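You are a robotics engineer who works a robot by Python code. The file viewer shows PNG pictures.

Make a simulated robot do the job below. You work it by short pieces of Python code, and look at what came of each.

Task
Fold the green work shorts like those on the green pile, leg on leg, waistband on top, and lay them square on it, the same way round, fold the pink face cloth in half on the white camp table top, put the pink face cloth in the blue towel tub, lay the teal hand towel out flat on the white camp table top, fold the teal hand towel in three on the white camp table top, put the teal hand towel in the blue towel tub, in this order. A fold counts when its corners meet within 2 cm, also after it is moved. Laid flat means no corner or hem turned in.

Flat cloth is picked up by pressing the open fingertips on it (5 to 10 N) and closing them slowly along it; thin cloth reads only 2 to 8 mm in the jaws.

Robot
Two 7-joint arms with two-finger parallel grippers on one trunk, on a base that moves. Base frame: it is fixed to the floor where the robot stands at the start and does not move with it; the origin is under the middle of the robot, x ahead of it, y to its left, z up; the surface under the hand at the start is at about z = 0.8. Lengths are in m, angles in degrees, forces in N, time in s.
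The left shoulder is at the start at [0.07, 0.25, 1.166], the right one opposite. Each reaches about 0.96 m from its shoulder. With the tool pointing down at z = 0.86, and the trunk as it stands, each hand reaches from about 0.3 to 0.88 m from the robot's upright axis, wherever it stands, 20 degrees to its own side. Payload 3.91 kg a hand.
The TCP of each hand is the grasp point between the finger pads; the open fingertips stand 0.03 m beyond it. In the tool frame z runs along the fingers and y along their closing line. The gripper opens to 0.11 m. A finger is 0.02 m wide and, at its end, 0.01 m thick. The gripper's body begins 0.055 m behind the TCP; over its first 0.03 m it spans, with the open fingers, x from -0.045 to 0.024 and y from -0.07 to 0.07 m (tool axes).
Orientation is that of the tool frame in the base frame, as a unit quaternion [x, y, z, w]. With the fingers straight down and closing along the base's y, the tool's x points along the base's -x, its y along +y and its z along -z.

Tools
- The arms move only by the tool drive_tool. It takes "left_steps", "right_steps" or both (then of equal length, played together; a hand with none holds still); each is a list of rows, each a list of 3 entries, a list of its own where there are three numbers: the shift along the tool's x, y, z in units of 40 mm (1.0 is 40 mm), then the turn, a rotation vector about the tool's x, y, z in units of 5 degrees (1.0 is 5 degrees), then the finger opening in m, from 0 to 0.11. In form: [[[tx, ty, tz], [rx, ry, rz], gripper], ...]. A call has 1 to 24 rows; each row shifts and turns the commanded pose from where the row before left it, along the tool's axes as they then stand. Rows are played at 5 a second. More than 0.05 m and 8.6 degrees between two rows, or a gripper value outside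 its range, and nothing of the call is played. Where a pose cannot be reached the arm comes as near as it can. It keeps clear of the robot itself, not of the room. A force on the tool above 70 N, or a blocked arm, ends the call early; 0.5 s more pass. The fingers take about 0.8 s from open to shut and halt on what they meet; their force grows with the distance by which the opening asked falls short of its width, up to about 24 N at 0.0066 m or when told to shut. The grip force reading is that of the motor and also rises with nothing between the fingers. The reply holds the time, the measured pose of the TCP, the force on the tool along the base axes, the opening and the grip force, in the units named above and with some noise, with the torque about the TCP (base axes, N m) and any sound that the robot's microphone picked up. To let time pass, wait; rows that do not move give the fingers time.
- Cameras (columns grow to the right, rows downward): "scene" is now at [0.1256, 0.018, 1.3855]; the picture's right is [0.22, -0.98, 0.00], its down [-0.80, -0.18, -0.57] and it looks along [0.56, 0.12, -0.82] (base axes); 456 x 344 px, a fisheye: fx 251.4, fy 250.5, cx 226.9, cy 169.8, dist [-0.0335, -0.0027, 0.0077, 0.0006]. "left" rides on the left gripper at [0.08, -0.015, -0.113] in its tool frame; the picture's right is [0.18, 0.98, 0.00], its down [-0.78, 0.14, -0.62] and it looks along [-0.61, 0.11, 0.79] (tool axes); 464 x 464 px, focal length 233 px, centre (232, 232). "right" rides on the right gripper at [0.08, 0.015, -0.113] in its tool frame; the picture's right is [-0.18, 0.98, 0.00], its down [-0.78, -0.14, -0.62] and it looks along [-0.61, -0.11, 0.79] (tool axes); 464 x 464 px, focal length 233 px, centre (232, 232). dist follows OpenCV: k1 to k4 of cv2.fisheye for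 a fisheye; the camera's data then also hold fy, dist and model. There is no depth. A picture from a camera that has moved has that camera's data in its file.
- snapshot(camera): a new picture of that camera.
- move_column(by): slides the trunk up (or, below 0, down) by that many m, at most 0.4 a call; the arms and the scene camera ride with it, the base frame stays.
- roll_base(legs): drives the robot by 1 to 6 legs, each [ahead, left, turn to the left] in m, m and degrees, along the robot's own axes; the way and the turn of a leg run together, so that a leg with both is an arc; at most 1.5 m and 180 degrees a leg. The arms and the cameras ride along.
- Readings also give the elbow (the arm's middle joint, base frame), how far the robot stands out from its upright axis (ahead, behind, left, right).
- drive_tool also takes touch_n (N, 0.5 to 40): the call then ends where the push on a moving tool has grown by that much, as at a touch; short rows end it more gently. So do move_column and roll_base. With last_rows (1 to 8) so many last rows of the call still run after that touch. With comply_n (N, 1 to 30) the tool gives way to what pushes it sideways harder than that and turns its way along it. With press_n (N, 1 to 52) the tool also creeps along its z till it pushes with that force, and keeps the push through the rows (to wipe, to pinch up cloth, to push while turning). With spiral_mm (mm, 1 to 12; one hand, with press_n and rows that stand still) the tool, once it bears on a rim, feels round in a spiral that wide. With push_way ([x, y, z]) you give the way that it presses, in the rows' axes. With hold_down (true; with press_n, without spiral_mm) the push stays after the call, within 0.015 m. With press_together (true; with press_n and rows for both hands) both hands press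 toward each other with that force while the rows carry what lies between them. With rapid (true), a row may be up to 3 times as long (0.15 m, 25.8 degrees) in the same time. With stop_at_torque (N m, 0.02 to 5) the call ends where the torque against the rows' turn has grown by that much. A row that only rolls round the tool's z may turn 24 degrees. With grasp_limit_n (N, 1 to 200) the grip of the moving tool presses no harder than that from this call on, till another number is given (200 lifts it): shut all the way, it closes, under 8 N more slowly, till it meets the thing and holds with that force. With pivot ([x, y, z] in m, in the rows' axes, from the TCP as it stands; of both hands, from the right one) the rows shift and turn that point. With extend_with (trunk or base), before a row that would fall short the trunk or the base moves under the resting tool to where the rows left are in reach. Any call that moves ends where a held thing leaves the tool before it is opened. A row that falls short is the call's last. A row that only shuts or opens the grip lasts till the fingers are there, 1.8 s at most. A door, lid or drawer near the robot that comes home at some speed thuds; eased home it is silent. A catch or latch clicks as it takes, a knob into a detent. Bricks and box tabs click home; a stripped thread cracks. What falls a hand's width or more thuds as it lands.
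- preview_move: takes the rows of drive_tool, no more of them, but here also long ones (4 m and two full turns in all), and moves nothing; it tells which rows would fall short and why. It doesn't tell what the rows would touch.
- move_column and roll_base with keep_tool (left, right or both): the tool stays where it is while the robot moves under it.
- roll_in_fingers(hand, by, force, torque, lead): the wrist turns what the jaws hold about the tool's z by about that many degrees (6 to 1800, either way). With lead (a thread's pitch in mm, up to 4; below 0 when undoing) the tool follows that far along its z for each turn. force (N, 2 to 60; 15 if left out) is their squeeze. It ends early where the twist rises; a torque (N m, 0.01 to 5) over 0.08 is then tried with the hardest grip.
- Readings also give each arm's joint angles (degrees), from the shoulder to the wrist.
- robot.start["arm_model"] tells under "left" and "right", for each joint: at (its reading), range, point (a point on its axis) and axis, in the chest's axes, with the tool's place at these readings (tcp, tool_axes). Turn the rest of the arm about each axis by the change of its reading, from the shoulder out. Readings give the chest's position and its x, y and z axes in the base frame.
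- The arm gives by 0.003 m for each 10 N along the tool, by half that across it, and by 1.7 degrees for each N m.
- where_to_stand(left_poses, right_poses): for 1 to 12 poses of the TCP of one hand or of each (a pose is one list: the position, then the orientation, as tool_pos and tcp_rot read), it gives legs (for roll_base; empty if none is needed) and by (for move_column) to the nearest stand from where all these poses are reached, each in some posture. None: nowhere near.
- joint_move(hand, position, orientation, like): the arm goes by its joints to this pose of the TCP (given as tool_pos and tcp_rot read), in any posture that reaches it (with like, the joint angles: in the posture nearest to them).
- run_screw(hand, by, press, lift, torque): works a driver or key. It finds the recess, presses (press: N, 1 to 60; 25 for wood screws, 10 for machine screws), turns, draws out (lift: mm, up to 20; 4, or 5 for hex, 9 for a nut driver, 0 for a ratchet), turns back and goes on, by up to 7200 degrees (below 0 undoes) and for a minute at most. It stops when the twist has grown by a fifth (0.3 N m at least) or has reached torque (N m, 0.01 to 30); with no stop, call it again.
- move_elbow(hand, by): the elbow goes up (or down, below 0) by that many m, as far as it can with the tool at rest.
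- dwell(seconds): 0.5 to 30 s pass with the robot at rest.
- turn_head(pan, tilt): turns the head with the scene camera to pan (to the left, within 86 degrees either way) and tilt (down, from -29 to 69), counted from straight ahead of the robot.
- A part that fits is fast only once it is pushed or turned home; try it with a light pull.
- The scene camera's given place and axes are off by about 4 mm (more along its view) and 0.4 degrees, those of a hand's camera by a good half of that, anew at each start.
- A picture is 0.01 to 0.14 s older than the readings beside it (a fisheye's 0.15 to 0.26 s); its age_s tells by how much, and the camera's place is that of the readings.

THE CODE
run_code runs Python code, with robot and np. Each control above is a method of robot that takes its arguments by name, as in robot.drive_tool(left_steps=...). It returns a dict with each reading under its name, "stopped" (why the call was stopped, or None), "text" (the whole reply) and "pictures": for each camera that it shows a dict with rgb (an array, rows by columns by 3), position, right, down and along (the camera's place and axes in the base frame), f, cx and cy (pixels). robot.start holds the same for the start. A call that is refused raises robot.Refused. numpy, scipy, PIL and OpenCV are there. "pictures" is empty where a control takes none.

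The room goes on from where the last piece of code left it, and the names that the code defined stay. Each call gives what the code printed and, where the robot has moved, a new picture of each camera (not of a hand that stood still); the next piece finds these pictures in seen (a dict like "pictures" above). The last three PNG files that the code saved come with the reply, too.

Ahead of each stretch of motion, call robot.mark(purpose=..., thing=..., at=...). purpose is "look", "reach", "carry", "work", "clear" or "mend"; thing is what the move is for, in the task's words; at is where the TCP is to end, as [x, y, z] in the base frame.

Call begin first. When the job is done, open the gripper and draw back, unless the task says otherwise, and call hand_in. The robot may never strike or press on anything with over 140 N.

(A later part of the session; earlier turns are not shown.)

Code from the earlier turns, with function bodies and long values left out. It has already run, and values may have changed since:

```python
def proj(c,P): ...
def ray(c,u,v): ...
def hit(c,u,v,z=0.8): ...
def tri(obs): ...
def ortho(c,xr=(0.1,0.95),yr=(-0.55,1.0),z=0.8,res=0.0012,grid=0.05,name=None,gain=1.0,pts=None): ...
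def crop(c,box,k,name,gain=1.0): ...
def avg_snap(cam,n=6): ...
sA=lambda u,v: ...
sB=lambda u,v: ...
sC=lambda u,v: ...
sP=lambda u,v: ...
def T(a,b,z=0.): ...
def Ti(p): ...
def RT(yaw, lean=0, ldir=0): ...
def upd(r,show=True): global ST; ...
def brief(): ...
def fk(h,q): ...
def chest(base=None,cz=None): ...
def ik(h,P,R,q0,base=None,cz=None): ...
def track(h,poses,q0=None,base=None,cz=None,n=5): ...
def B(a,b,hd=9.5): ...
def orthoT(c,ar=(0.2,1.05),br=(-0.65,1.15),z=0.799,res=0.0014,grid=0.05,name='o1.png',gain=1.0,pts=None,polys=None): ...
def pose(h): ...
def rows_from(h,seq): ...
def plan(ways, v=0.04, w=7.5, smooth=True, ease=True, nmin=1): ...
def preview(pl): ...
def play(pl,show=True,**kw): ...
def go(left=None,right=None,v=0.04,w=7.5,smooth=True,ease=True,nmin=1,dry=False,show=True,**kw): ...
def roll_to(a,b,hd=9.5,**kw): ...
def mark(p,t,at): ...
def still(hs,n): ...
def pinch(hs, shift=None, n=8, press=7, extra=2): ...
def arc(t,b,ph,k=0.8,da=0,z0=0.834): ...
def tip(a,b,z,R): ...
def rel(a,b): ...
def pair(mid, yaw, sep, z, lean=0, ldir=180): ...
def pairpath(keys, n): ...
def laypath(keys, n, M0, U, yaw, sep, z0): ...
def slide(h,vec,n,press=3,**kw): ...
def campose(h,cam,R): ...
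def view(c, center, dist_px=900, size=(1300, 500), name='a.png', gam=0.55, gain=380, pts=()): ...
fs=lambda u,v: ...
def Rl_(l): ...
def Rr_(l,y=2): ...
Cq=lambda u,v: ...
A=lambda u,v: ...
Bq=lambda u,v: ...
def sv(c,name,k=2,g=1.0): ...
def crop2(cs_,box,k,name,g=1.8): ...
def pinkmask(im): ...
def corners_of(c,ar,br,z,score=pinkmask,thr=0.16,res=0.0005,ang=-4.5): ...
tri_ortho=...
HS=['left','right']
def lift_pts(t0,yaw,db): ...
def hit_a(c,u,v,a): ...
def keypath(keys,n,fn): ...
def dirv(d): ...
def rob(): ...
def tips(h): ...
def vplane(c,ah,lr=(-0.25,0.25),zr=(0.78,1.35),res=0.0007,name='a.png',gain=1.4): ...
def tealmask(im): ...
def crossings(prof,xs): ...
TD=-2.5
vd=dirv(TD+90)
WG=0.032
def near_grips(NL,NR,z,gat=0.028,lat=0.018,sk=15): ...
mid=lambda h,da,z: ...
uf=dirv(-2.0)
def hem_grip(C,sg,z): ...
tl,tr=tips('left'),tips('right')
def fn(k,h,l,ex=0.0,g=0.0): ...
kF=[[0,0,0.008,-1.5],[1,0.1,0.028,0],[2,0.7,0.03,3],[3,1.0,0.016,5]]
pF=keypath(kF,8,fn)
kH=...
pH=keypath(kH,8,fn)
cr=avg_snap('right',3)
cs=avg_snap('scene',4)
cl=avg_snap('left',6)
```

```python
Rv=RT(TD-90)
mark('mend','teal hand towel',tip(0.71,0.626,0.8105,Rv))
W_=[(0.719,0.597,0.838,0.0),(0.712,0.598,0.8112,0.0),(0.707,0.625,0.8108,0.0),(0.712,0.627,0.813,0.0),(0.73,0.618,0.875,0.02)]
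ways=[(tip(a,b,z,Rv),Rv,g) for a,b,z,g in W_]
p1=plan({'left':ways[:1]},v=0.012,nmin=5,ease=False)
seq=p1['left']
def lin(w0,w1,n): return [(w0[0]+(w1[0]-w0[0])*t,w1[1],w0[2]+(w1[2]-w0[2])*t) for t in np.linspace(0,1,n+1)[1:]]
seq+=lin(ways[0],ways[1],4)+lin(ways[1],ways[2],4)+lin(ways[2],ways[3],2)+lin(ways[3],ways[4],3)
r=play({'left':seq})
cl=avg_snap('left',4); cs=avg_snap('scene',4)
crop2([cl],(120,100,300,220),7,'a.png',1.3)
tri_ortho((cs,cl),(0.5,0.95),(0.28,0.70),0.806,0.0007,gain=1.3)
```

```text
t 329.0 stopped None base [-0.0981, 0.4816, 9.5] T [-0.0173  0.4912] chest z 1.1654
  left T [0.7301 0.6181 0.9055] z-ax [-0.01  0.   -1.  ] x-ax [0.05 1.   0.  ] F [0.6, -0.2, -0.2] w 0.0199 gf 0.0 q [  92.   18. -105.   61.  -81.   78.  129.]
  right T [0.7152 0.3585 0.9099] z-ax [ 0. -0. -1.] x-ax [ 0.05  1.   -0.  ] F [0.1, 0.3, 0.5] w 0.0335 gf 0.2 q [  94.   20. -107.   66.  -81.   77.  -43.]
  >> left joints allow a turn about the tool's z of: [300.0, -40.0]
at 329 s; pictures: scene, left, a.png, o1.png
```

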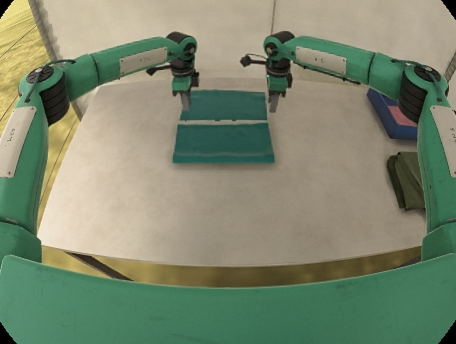

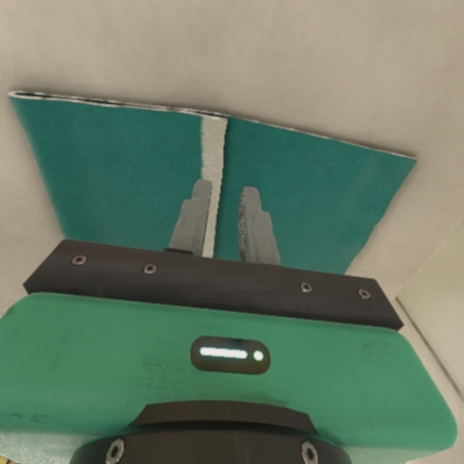

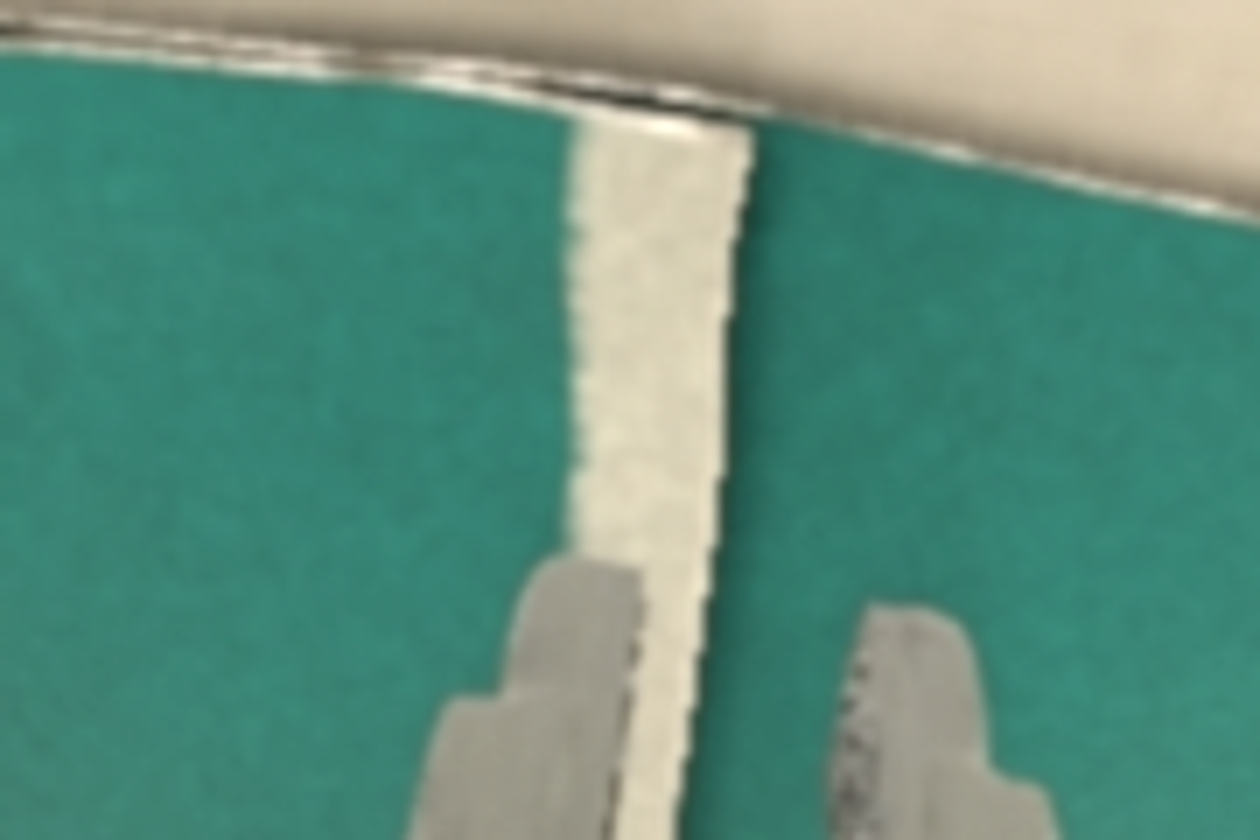

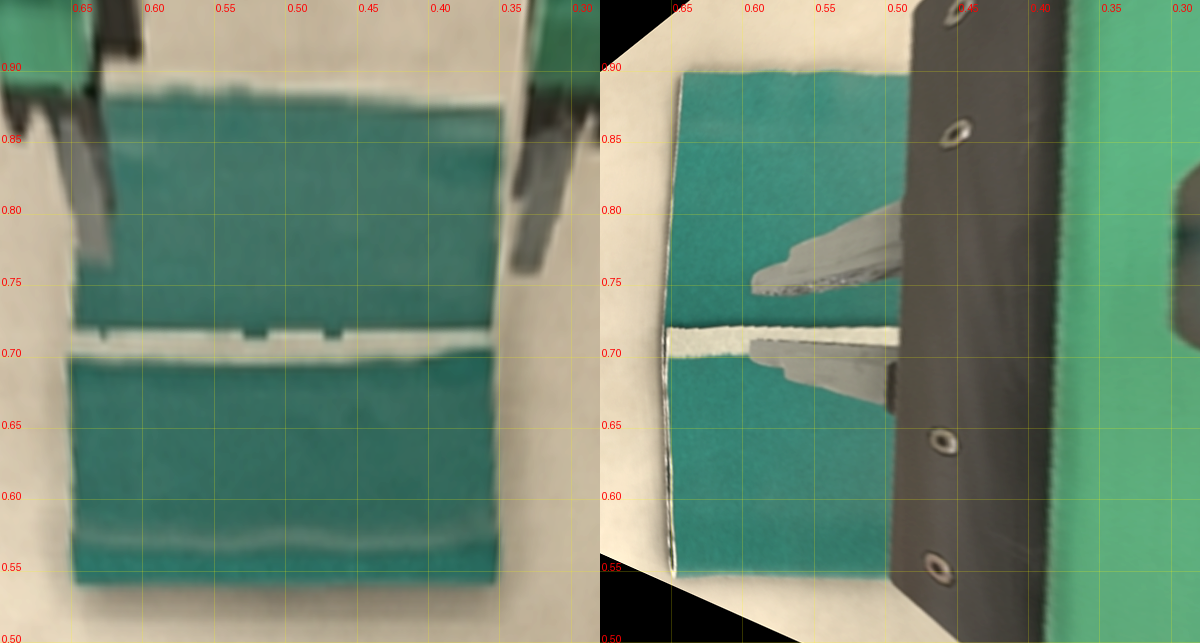

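```python
mark('reach','teal hand towel',T(0.88,0.50,0.835))
r=roll_to(0.125,0.505,hd=9.5)
def far_grips(FL,FR,z,dl=-2.0,dr=-3.0,gat=0.028,lat=0.018,sk=15):
    out={}
    for h,C,sg,td in (('left',FL,-1,dl),('right',FR,1,dr)):
        cd=td+180-sg*sk; R=RT(cd-180-90,3.5,cd); c=np.array(C)-dirv(td)*gat+dirv(td+90)*sg*lat-dirv(cd)*WG/2
        out[h]=(tip(*c,z,R),R,WG)
    return out
g=far_grips((0.901,0.642),(0.884,0.357),0.84)
pv=go(left=[g['left']],right=[g['right']],dry=True)
if 'every row' in pv['text']:
    go(left=[g['left']],right=[g['right']],v=0.02,w=5)
    cl=avg_snap('left',4); cr=avg_snap('right',4); cs=avg_snap('scene',4)
    orthoT(cl,(0.82,0.94),(0.56,0.68),0.803,0.0002,0.01,'o1.png',1.0,pts=[tips('left')]); orthoT(cr,(0.81,0.93),(0.32,0.44),0.803,0.0002,0.01,'o2.png',1.0,pts=[tips('right')])
    tri_ortho((cs,cl,cr),(0.5,0.95),(0.28,0.70),0.806,0.0009,name='a.png',gain=1.3)
```

```text
t 331.2 stopped None base [0.0476, 0.5191, 9.3] T [0.1326 0.5041] chest z 1.1654
  left T [0.8735 0.6308 0.9054] z-ax [-0.  0. -1.] x-ax [0.05 1.   0.  ] F [0.5, -0.3, -0.3] w 0.0199 gf 0.0 q [  92.   18. -105.   61.  -82.   78.  129.]
  right T [0.858  0.3711 0.9104] z-ax [ 0. -0. -1.] x-ax [ 0.05  1.   -0.  ] F [0.0, 0.5, 0.4] w 0.0335 gf 0.0 q [  94.   20. -107.   66.  -81.   77.  -42.]
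rows 4 every row is in reach
t 332.8 stopped None base [0.0476, 0.519, 9.3] T [0.1326 0.504 ] chest z 1.1653
  left T [0.8897 0.6288 0.8699] z-ax [-0.06 -0.01 -1.  ] x-ax [-0.23  0.97  0.  ] F [0.7, -0.4, -0.3] w 0.0304 gf 0.0 q [  88.   14. -105.   50.  -79.   79.  138.]
  right T [0.8734 0.371  0.8695] z-ax [-0.06  0.02 -1.  ] x-ax [ 0.31  0.95 -0.  ] F [0.1, 0.3, 0.6] w 0.0335 gf 0.0 q [  89.   16. -107.   56.  -78.   77.  -34.]
  >> left joints allow a turn about the tool's z of: [310.0, -30.0] | right joints allow a turn about the tool's z of: [210.0, -130.0]
at 333 s; pictures: scene, right, left, o1.png, o2.png, a.png
```

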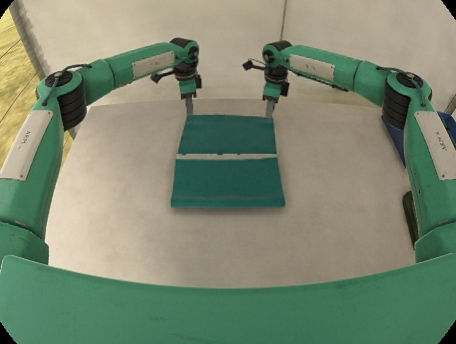

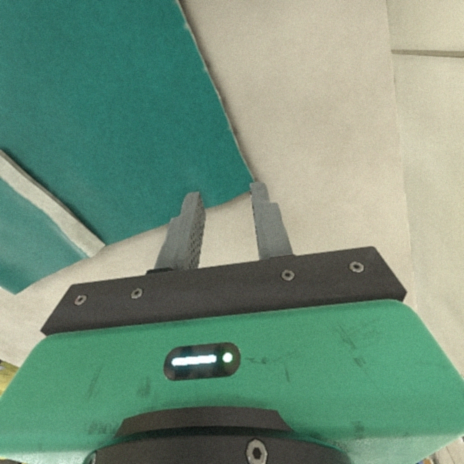

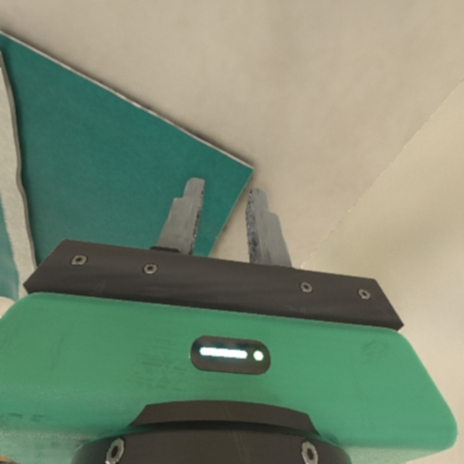

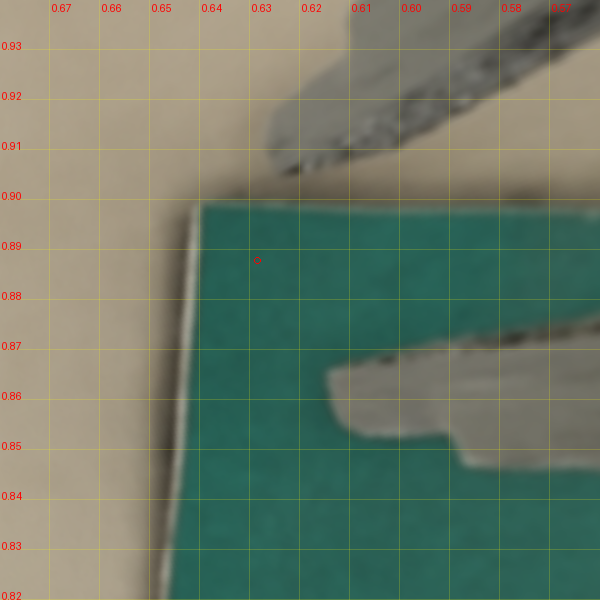

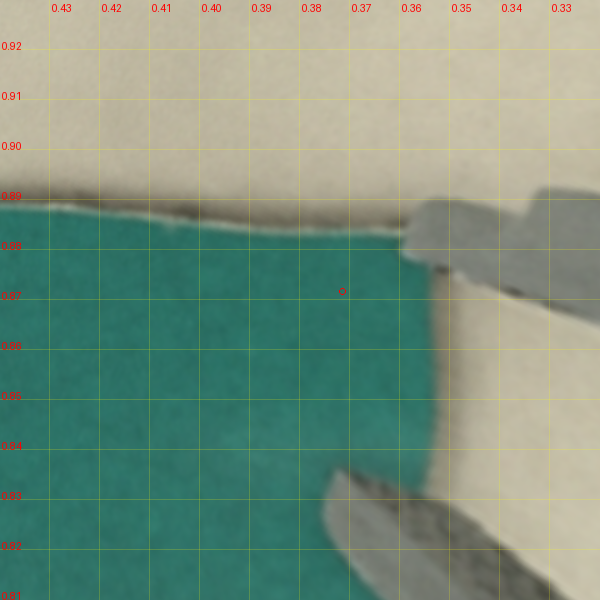

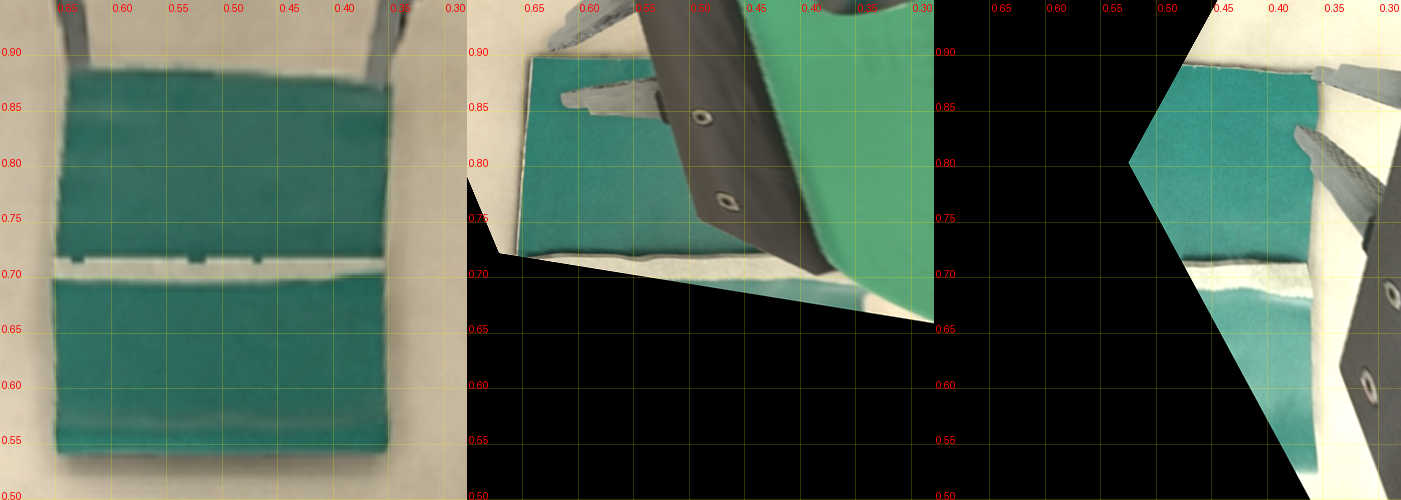

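```python
FL=np.array([0.8992,0.6415]); FR=np.array([0.8842,0.3535])
g=far_grips(FL,FR,0.807,dl=-2.0,dr=-1.5,gat=0.027)
go(left=[g['left']],right=[g['right']],v=0.018,show=False)
r=upd(robot.drive_tool(**still(HS,4),press_n=7))
r=pinch(HS,shift={'left':T(*dirv(193))*0.0135,'right':T(*dirv(163.5))*0.0135},n=6,press=7)
cl=avg_snap('left',3); cr=avg_snap('right',3)
crop2([cl,cr],(170,130,290,250),5,'a.png',1.3)
```

```text
t 335.2 stopped None base [0.0476, 0.519, 9.3] T [0.1326 0.504 ] chest z 1.1655
  left T [0.8889 0.6283 0.8339] z-ax [-0.06 -0.02 -1.  ] x-ax [-0.23  0.97 -0.01] F [-0.1, 0.3, 7.2] w 0.0304 gf 0.1 q [  85.   12. -105.   48.  -80.   76.  137.]
  right T [0.8752 0.3671 0.8345] z-ax [-0.06  0.02 -1.  ] x-ax [0.28 0.96 0.  ] F [0.3, -0.4, 6.3] w 0.0324 gf 0.1 q [  86.   15. -107.   53.  -79.   75.  -37.]
  >> left joints allow a turn about the tool's z of: [300.0, -30.0] | right joints allow a turn about the tool's z of: [210.0, -130.0]
t 337.1 stopped None base [0.0476, 0.519, 9.2] T [0.1326 0.504 ] chest z 1.1653
  left T [0.8762 0.6253 0.8342] z-ax [-0.06 -0.02 -1.  ] x-ax [-0.22  0.97 -0.01] F [1.8, -2.0, 6.7] w 0.0039 gf 23.9 q [  85.   14. -106.   52.  -80.   76.  140.]
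  right T [0.8626 0.3714 0.8349] z-ax [-0.06  0.02 -1.  ] x-ax [0.29 0.96 0.  ] F [2.0, 1.4, 7.7] w 0.0047 gf 6.5 q [  86.   17. -107.   58.  -80.   74.  -34.]
  >> left joints allow a turn about the tool's z of: [310.0, -30.0] | right joints allow a turn about the tool's z of: [210.0, -130.0]
at 337 s; pictures: scene, right, left, a.png
```

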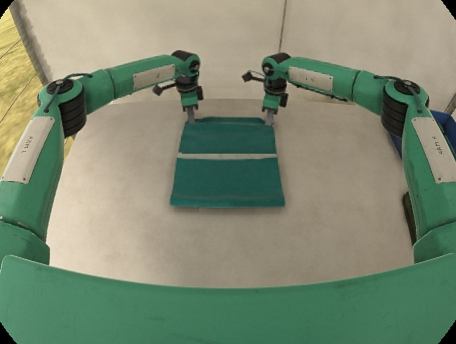

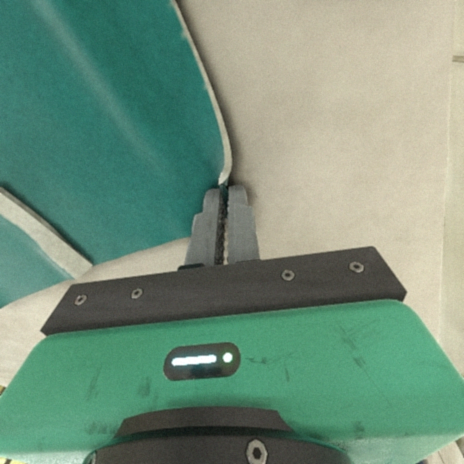

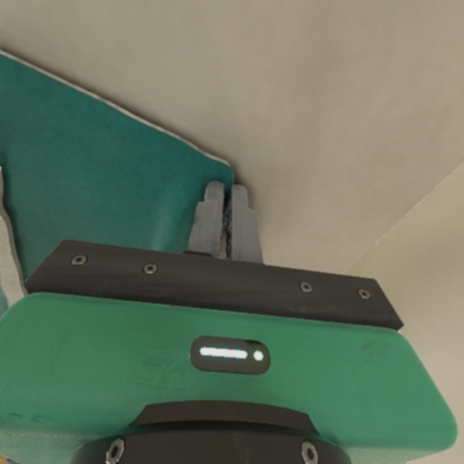

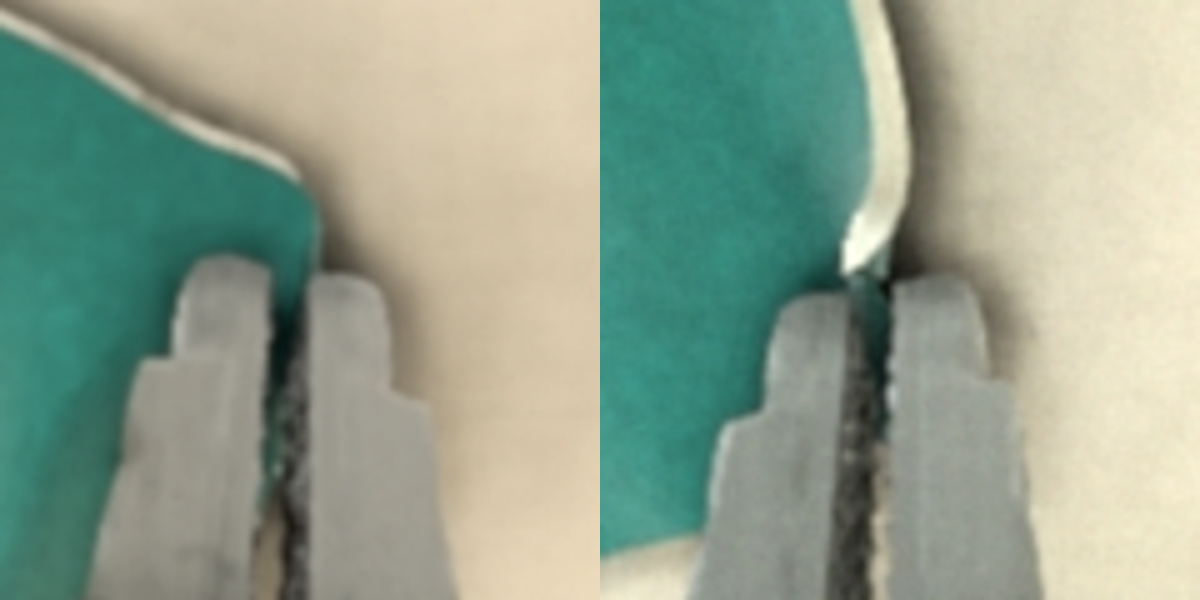

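```python
tl,tr=tips('left'),tips('right'); print(tl,tr)
# landing places of the fingertips
EL=np.array([0.561,0.6325]); ER=np.array([0.556,0.3745])
def fn(k,h,l,sk,ex=0.0,g=0.0):
    yl=-90-2*(1-k)+1*k+sk-6*k; yr=-90-1.5*(1-k)-sk
    Rl=RT(yl,l,0); Rr=RT(yr,l,0); kb=min(1,1.6*k)
    pl=np.array([tl[0]+(EL[0]-tl[0])*k+ex,tl[1]+(EL[1]-tl[1])*kb]); pr=np.array([tr[0]+(ER[0]-tr[0])*k+ex,tr[1]+(ER[1]-tr[1])*kb])
    return {'left':(tip(*pl,0.80+h,Rl),Rl,g),'right':(tip(*pr,0.80+h,Rr),Rr,g)}
kF=[[0,0,0.0045,-3.5,15],[1,0.06,0.05,-6,11],[2.5,0.26,0.112,-5,4],[3.9,0.49,0.138,0,0]]
kG=[[0,0.49,0.138,0,0],[1.3,0.70,0.12,8,0],[2.8,0.885,0.068,16,0],[3.7,0.965,0.036,20,0]]
pF=keypath(kF,11,fn); pG=keypath(kG,10,fn); pv=preview({h:pF[h]+pG[h] for h in HS})
if 'every row' in pv['text']:
    mark('work','teal hand towel',(pG['left'][-1][0]+pG['right'][-1][0])/2)
    r=play(pF)
    cl=avg_snap('left',3); cr=avg_snap('right',3); cs=avg_snap('scene',3)
    crop2([cl,cr],(150,90,310,250),4,'a.png',1.3); crop2([cs],(150,85,310,220),7,'b.png',1.5)
```

```text
[0.8745 0.6246 0.8043] [0.861  0.3721 0.805 ]
rows 21 every row is in reach
t 339.7 stopped None base [0.0476, 0.519, 9.3] T [0.1326 0.504 ] chest z 1.1651
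  left T [0.7191 0.6306 0.9642] z-ax [-0.  0. -1.] x-ax [0.06 1.   0.  ] F [0.4, -0.7, -0.4] w 0.0039 gf 23.8 q [  99.   33. -104.   99.  -84.   80.  152.]
  right T [0.7116 0.3729 0.965 ] z-ax [ 0.  0. -1.] x-ax [0.01 1.   0.  ] F [0.2, 0.4, 0.3] w 0.0031 gf 2.9 q [ 101.   33. -106.  101.  -83.   79.  -24.]
  >> left joints allow a turn about the tool's z of: [320.0, -20.0] | right joints allow a turn about the tool's z of: [210.0, -140.0]
at 340 s; pictures: scene, right, left, a.png, b.png
```

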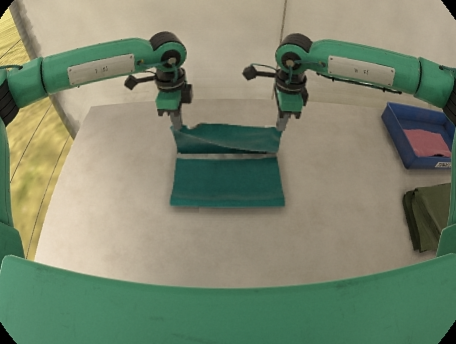

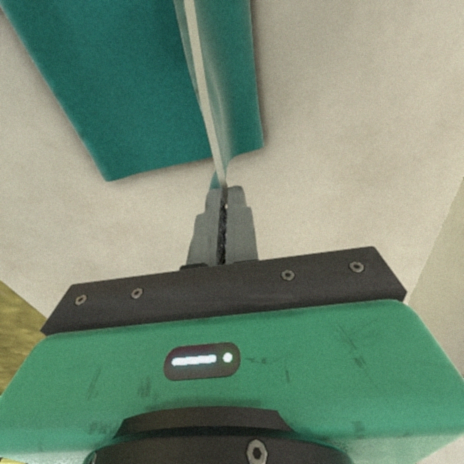

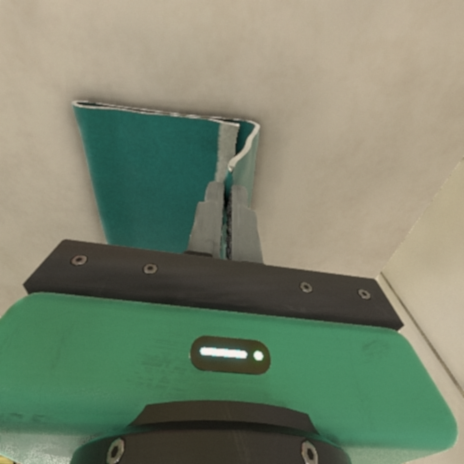

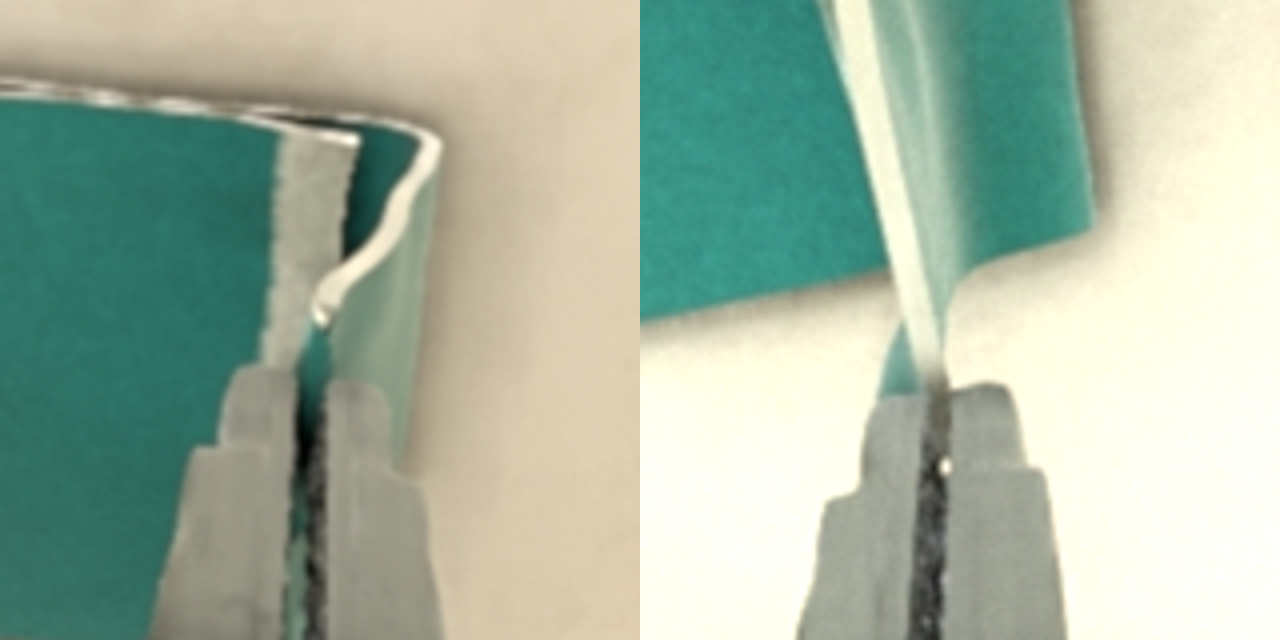

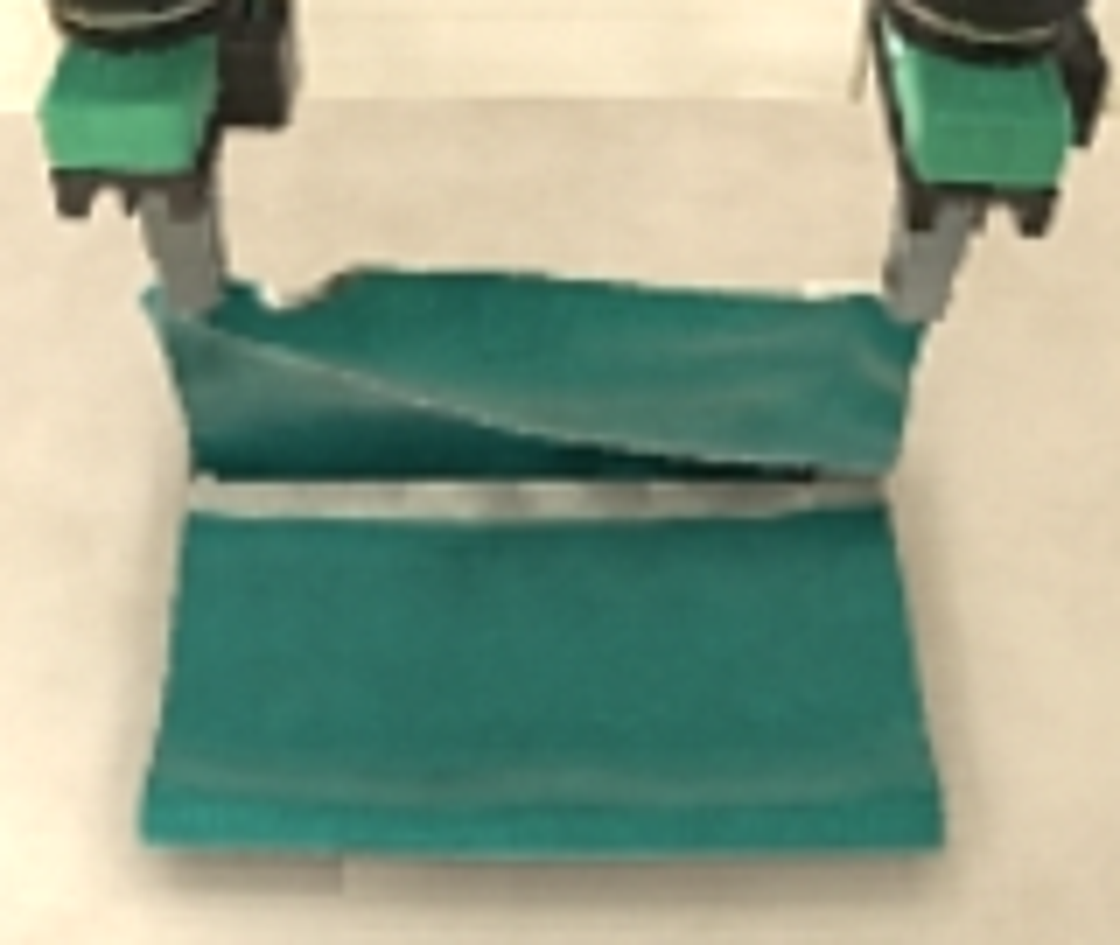

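```python
EL0,ER0=EL.copy(),ER.copy()
def fn(k,h,l,w,ex=0.0,g=0.0):
    Rl=RT(-90-2*(1-k)+1*k-6*k,l,0); Rr=RT(-90-1.5*(1-k),l,0); kb=min(1,1.6*k)
    pl=np.array([tl[0]+(EL0[0]-tl[0])*k+0.011*w+ex,tl[1]+(EL0[1]-tl[1])*kb]); pr=np.array([tr[0]+(ER0[0]-tr[0])*k-0.009*w+ex,tr[1]+(ER0[1]-tr[1])*kb-0.001*w])
    return {'left':(tip(*pl,0.80+h,Rl),Rl,g),'right':(tip(*pr,0.80+h,Rr),Rr,g)}
kG=[[0,0.49,0.136,0,0],[1.3,0.70,0.118,8,0.4],[2.8,0.885,0.07,16,0.85],[3.7,0.97,0.038,20,1]]
pG=keypath(kG,11,fn)
r=play(pG)
cl=avg_snap('left',2); cr=avg_snap('right',2); cs=avg_snap('scene',2)
tri_ortho((cs,cl,cr),(0.48,0.8),(0.30,0.70),0.808,0.0009,gain=1.3,pts=[tips('left'),tips('right')])
sv(cl,'l.png',2,1.2); sv(cr,'r.png',2,1.2)
```

```text
t 343.7 stopped None base [0.0476, 0.519, 9.3] T [0.1326 0.504 ] chest z 1.1662
  left T [0.5715 0.6331 0.8662] z-ax [ 0.34  0.   -0.94] x-ax [0.08 1.   0.03] F [0.8, -0.4, -0.1] w 0.0039 gf 24.0 q [  63.   41.  -84.  132. -133.   94.  173.]
  right T [0.5462 0.3729 0.8657] z-ax [ 0.34 -0.   -0.94] x-ax [ 0.  1. -0.] F [0.1, 0.4, 0.5] w 0.0031 gf 3.2 q [  93.   36. -118.  136. -127.   76.   18.]
  >> left joints allow a turn about the tool's z of: [360.0, -30.0] | right joints allow a turn about the tool's z of: [190.0, -210.0]
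at 344 s; pictures: scene, right, left, o1.png, l.png, r.png
```

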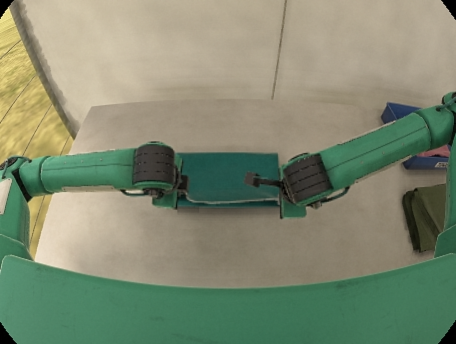

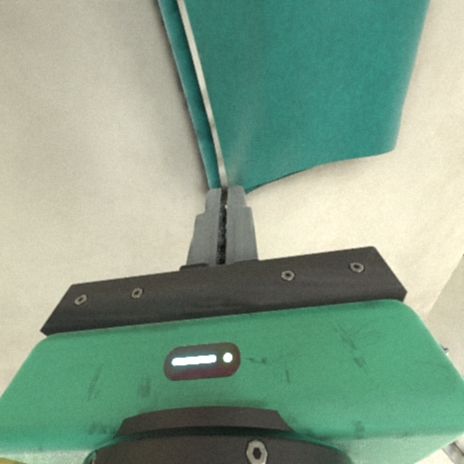

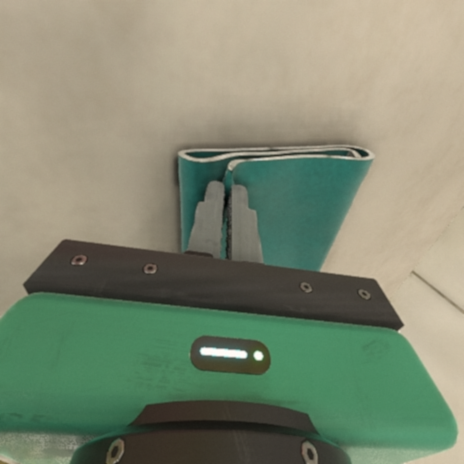

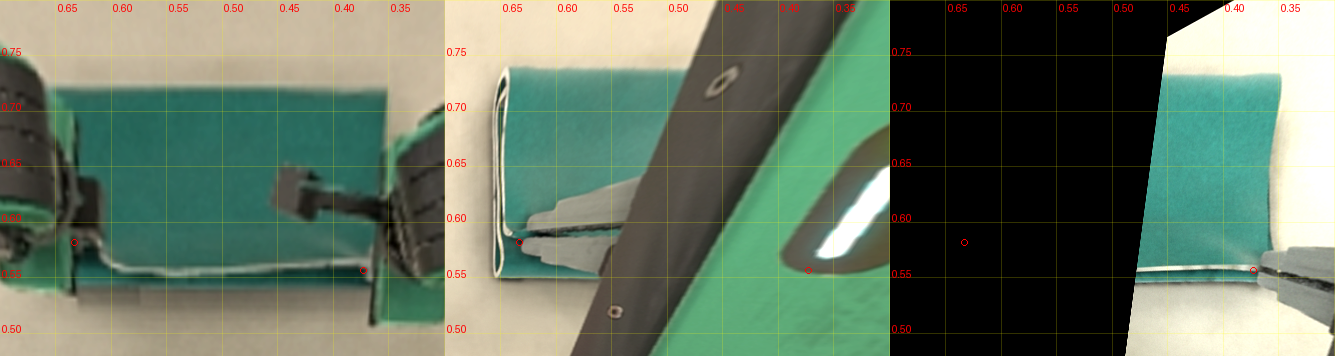

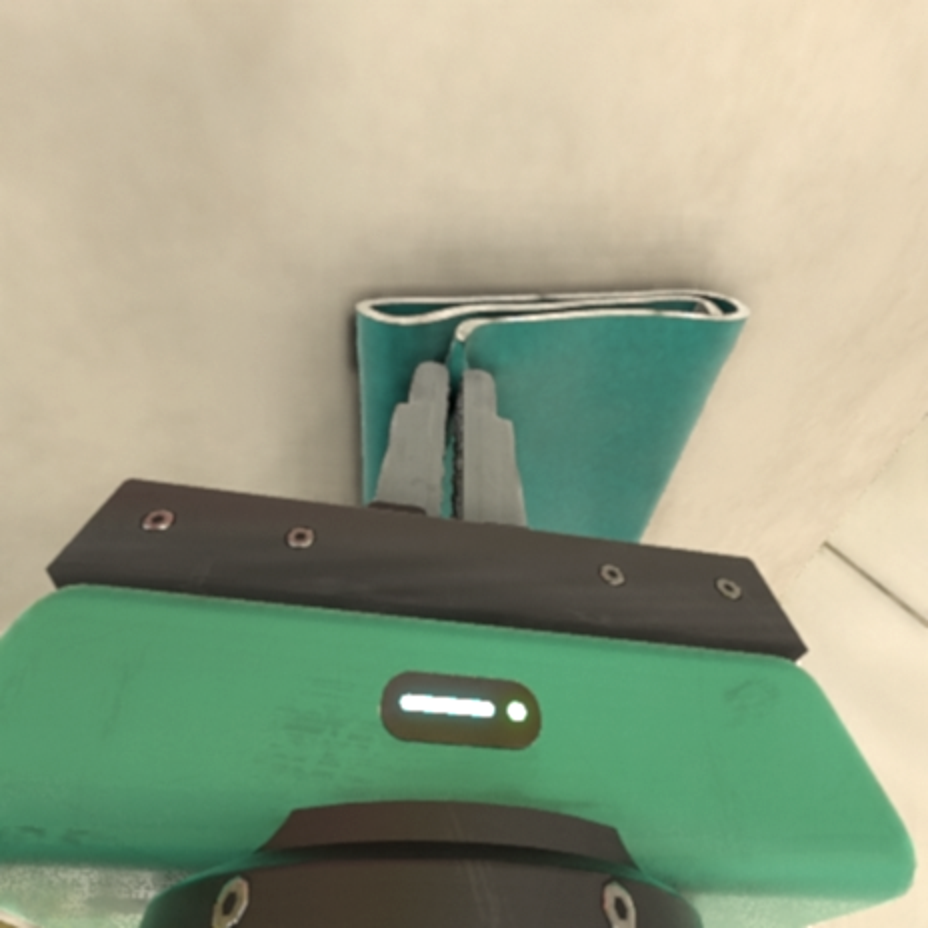

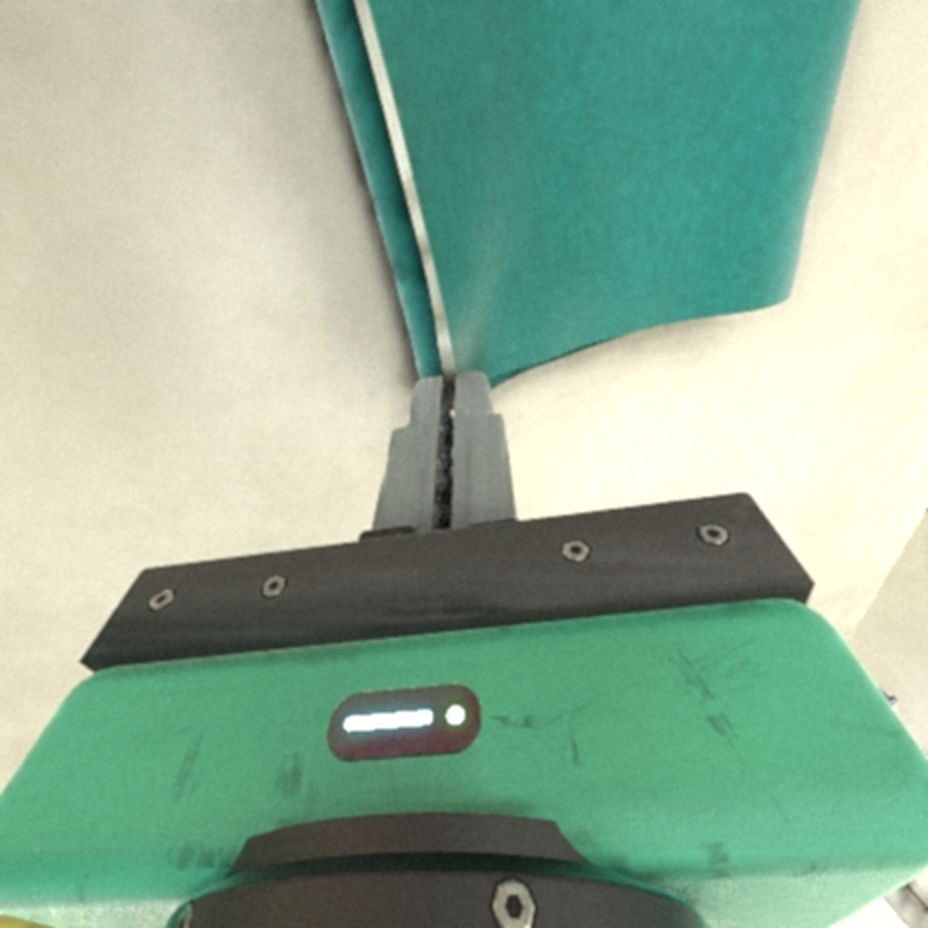

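```python
kH=[[0,0.97,0.038,20,1,0,0],[1,1.0,0.023,20,1,0,0]]
kI=[[0,1,0.023,20,1,0,0.004],[1,1,0.025,19,1,-0.006,0.022],[2,1,0.029,15,1,-0.014,0.042],[3,1,0.055,7,1,-0.018,0.046],[4.2,1,0.085,2,1,-0.005,0.05]]
pH=keypath(kH,3,fn); pI=keypath(kI,9,fn); pv=preview({h:pH[h]+pI[h] for h in HS}); print(pv['text'][:500])
if 'every row' in pv['text']:
    play(pH,show=False)
    mark('clear','teal hand towel',(pI['left'][-1][0]+pI['right'][-1][0])/2)
    r=play(pI)
    cl=avg_snap('left',4); cr=avg_snap('right',4); cs=avg_snap('scene',4)
    tri_ortho((cs,cl,cr),(0.48,0.8),(0.30,0.70),0.812,0.0009,gain=1.3,pts=[tips('left'),tips('right')])
    sv(cl,'l.png',2,1.2); sv(cr,'r.png',2,1.2)
```

```text
rows 12 every row is in reach
every row is in reach
t 346.9 stopped None base [0.0476, 0.519, 9.3] T [0.1326 0.504 ] chest z 1.1669
  left T [0.5661 0.6324 0.9153] z-ax [ 0.03 -0.   -1.  ] x-ax [0.08 1.   0.  ] F [0.6, -0.5, -0.7] w 0.0499 gf 0.1 q [  66.   40.  -74.  127. -107.  101.  168.]
  right T [0.5405 0.374  0.9157] z-ax [ 0.03 -0.   -1.  ] x-ax [ 0.  1. -0.] F [0.0, 0.3, 0.3] w 0.0499 gf 0.1 q [  99.   38. -111.  131.  -97.   74.    2.]
  >> left joints allow a turn about the tool's z of: [340.0, -10.0] | right joints allow a turn about the tool's z of: [170.0, -170.0]
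at 347 s; pictures: scene, right, left, o1.png, l.png, r.png
```

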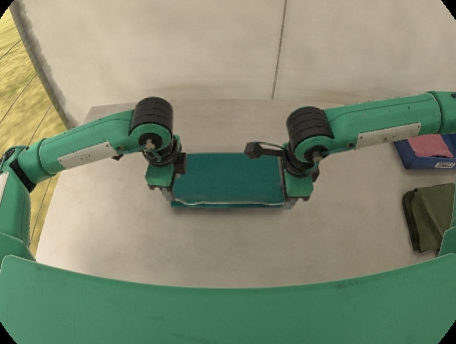

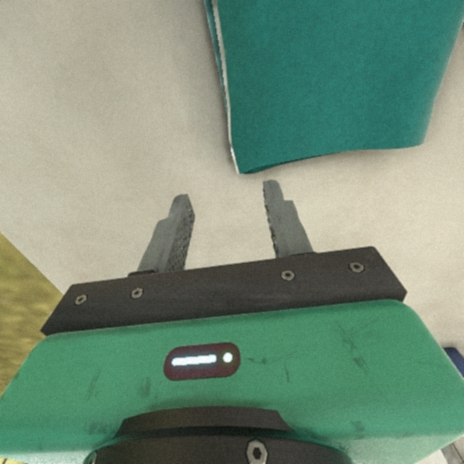

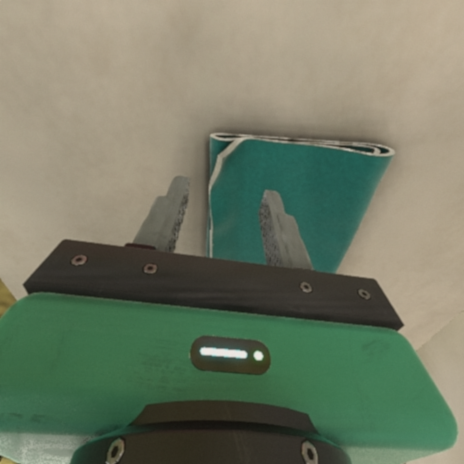

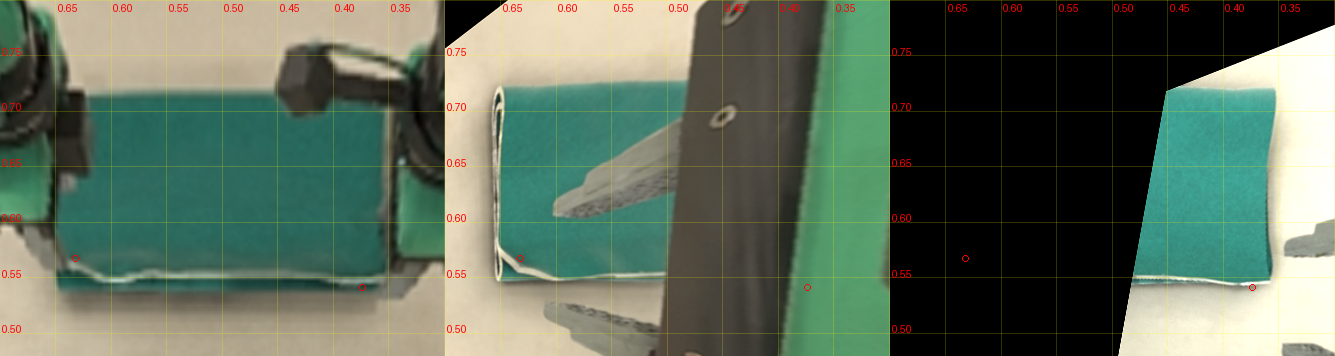

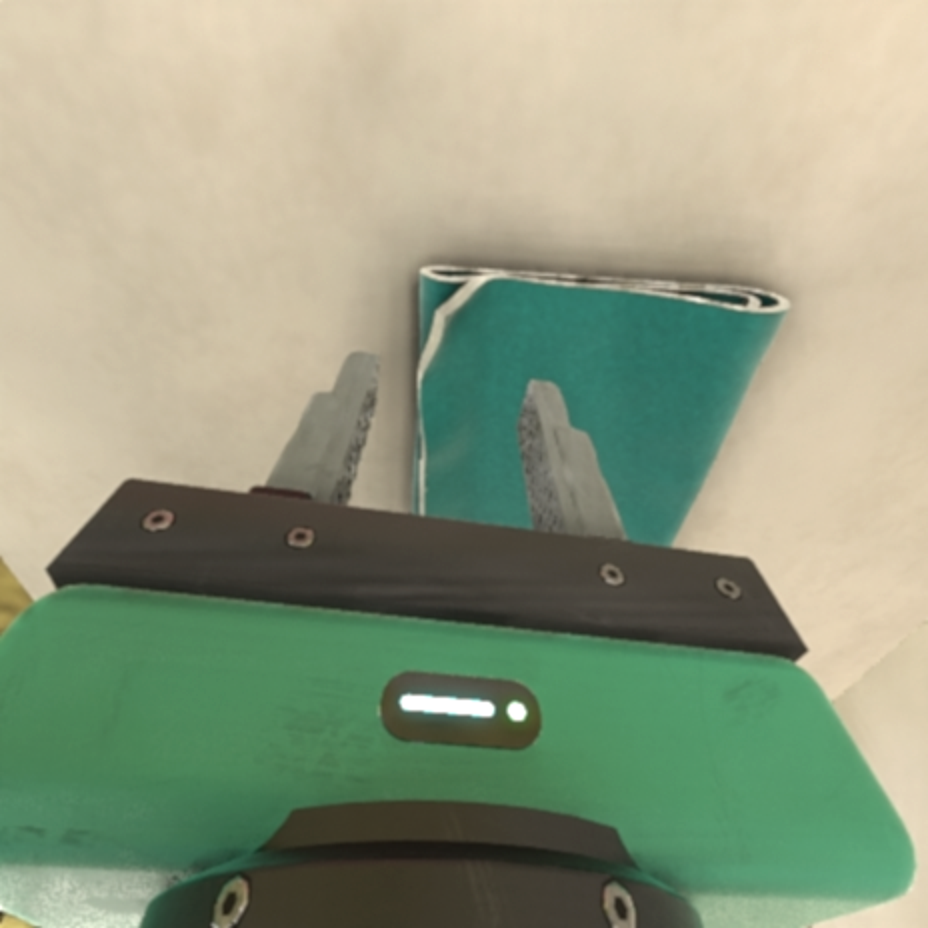

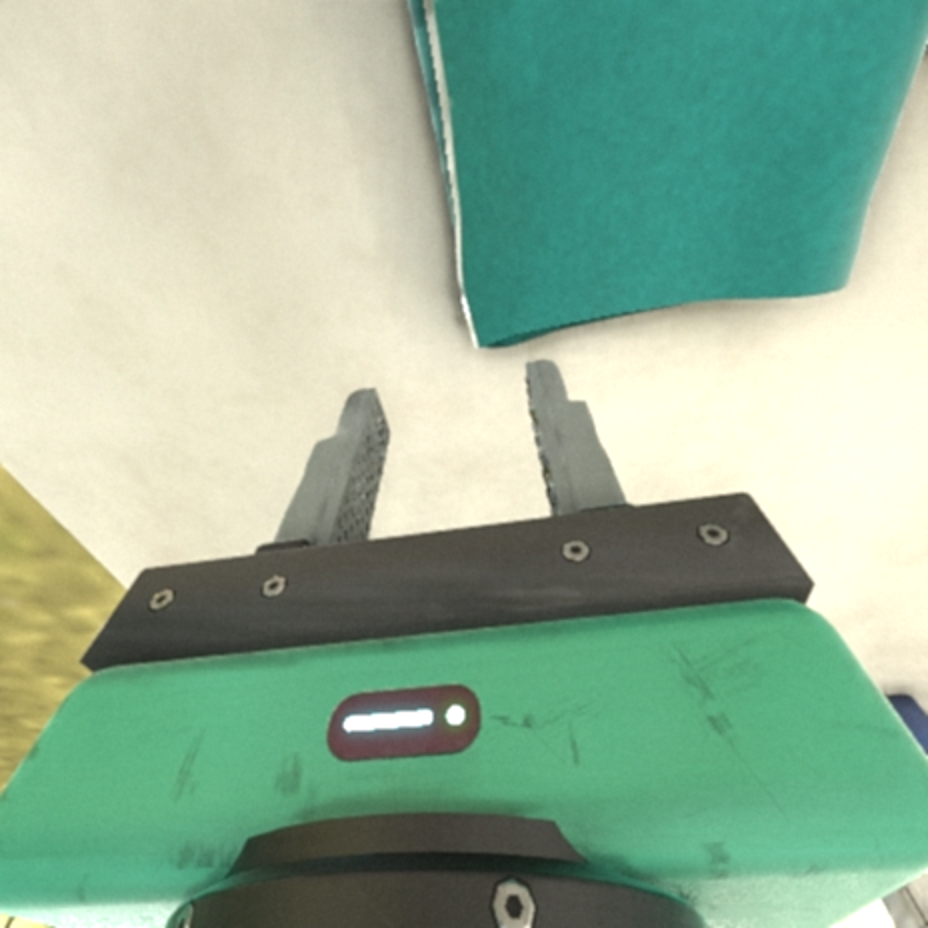

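```python
cl=avg_snap('left',6); cs=avg_snap('scene',6)
crop2([cl],(190,120,290,210),11,'a.png',1.4); crop2([cs],(155,175,225,220),16,'b.png',1.5)
crop2([cl],(310,120,410,180),11,'c.png',1.4)
```

```text
at 347 s; pictures: a.png, b.png, c.png
```

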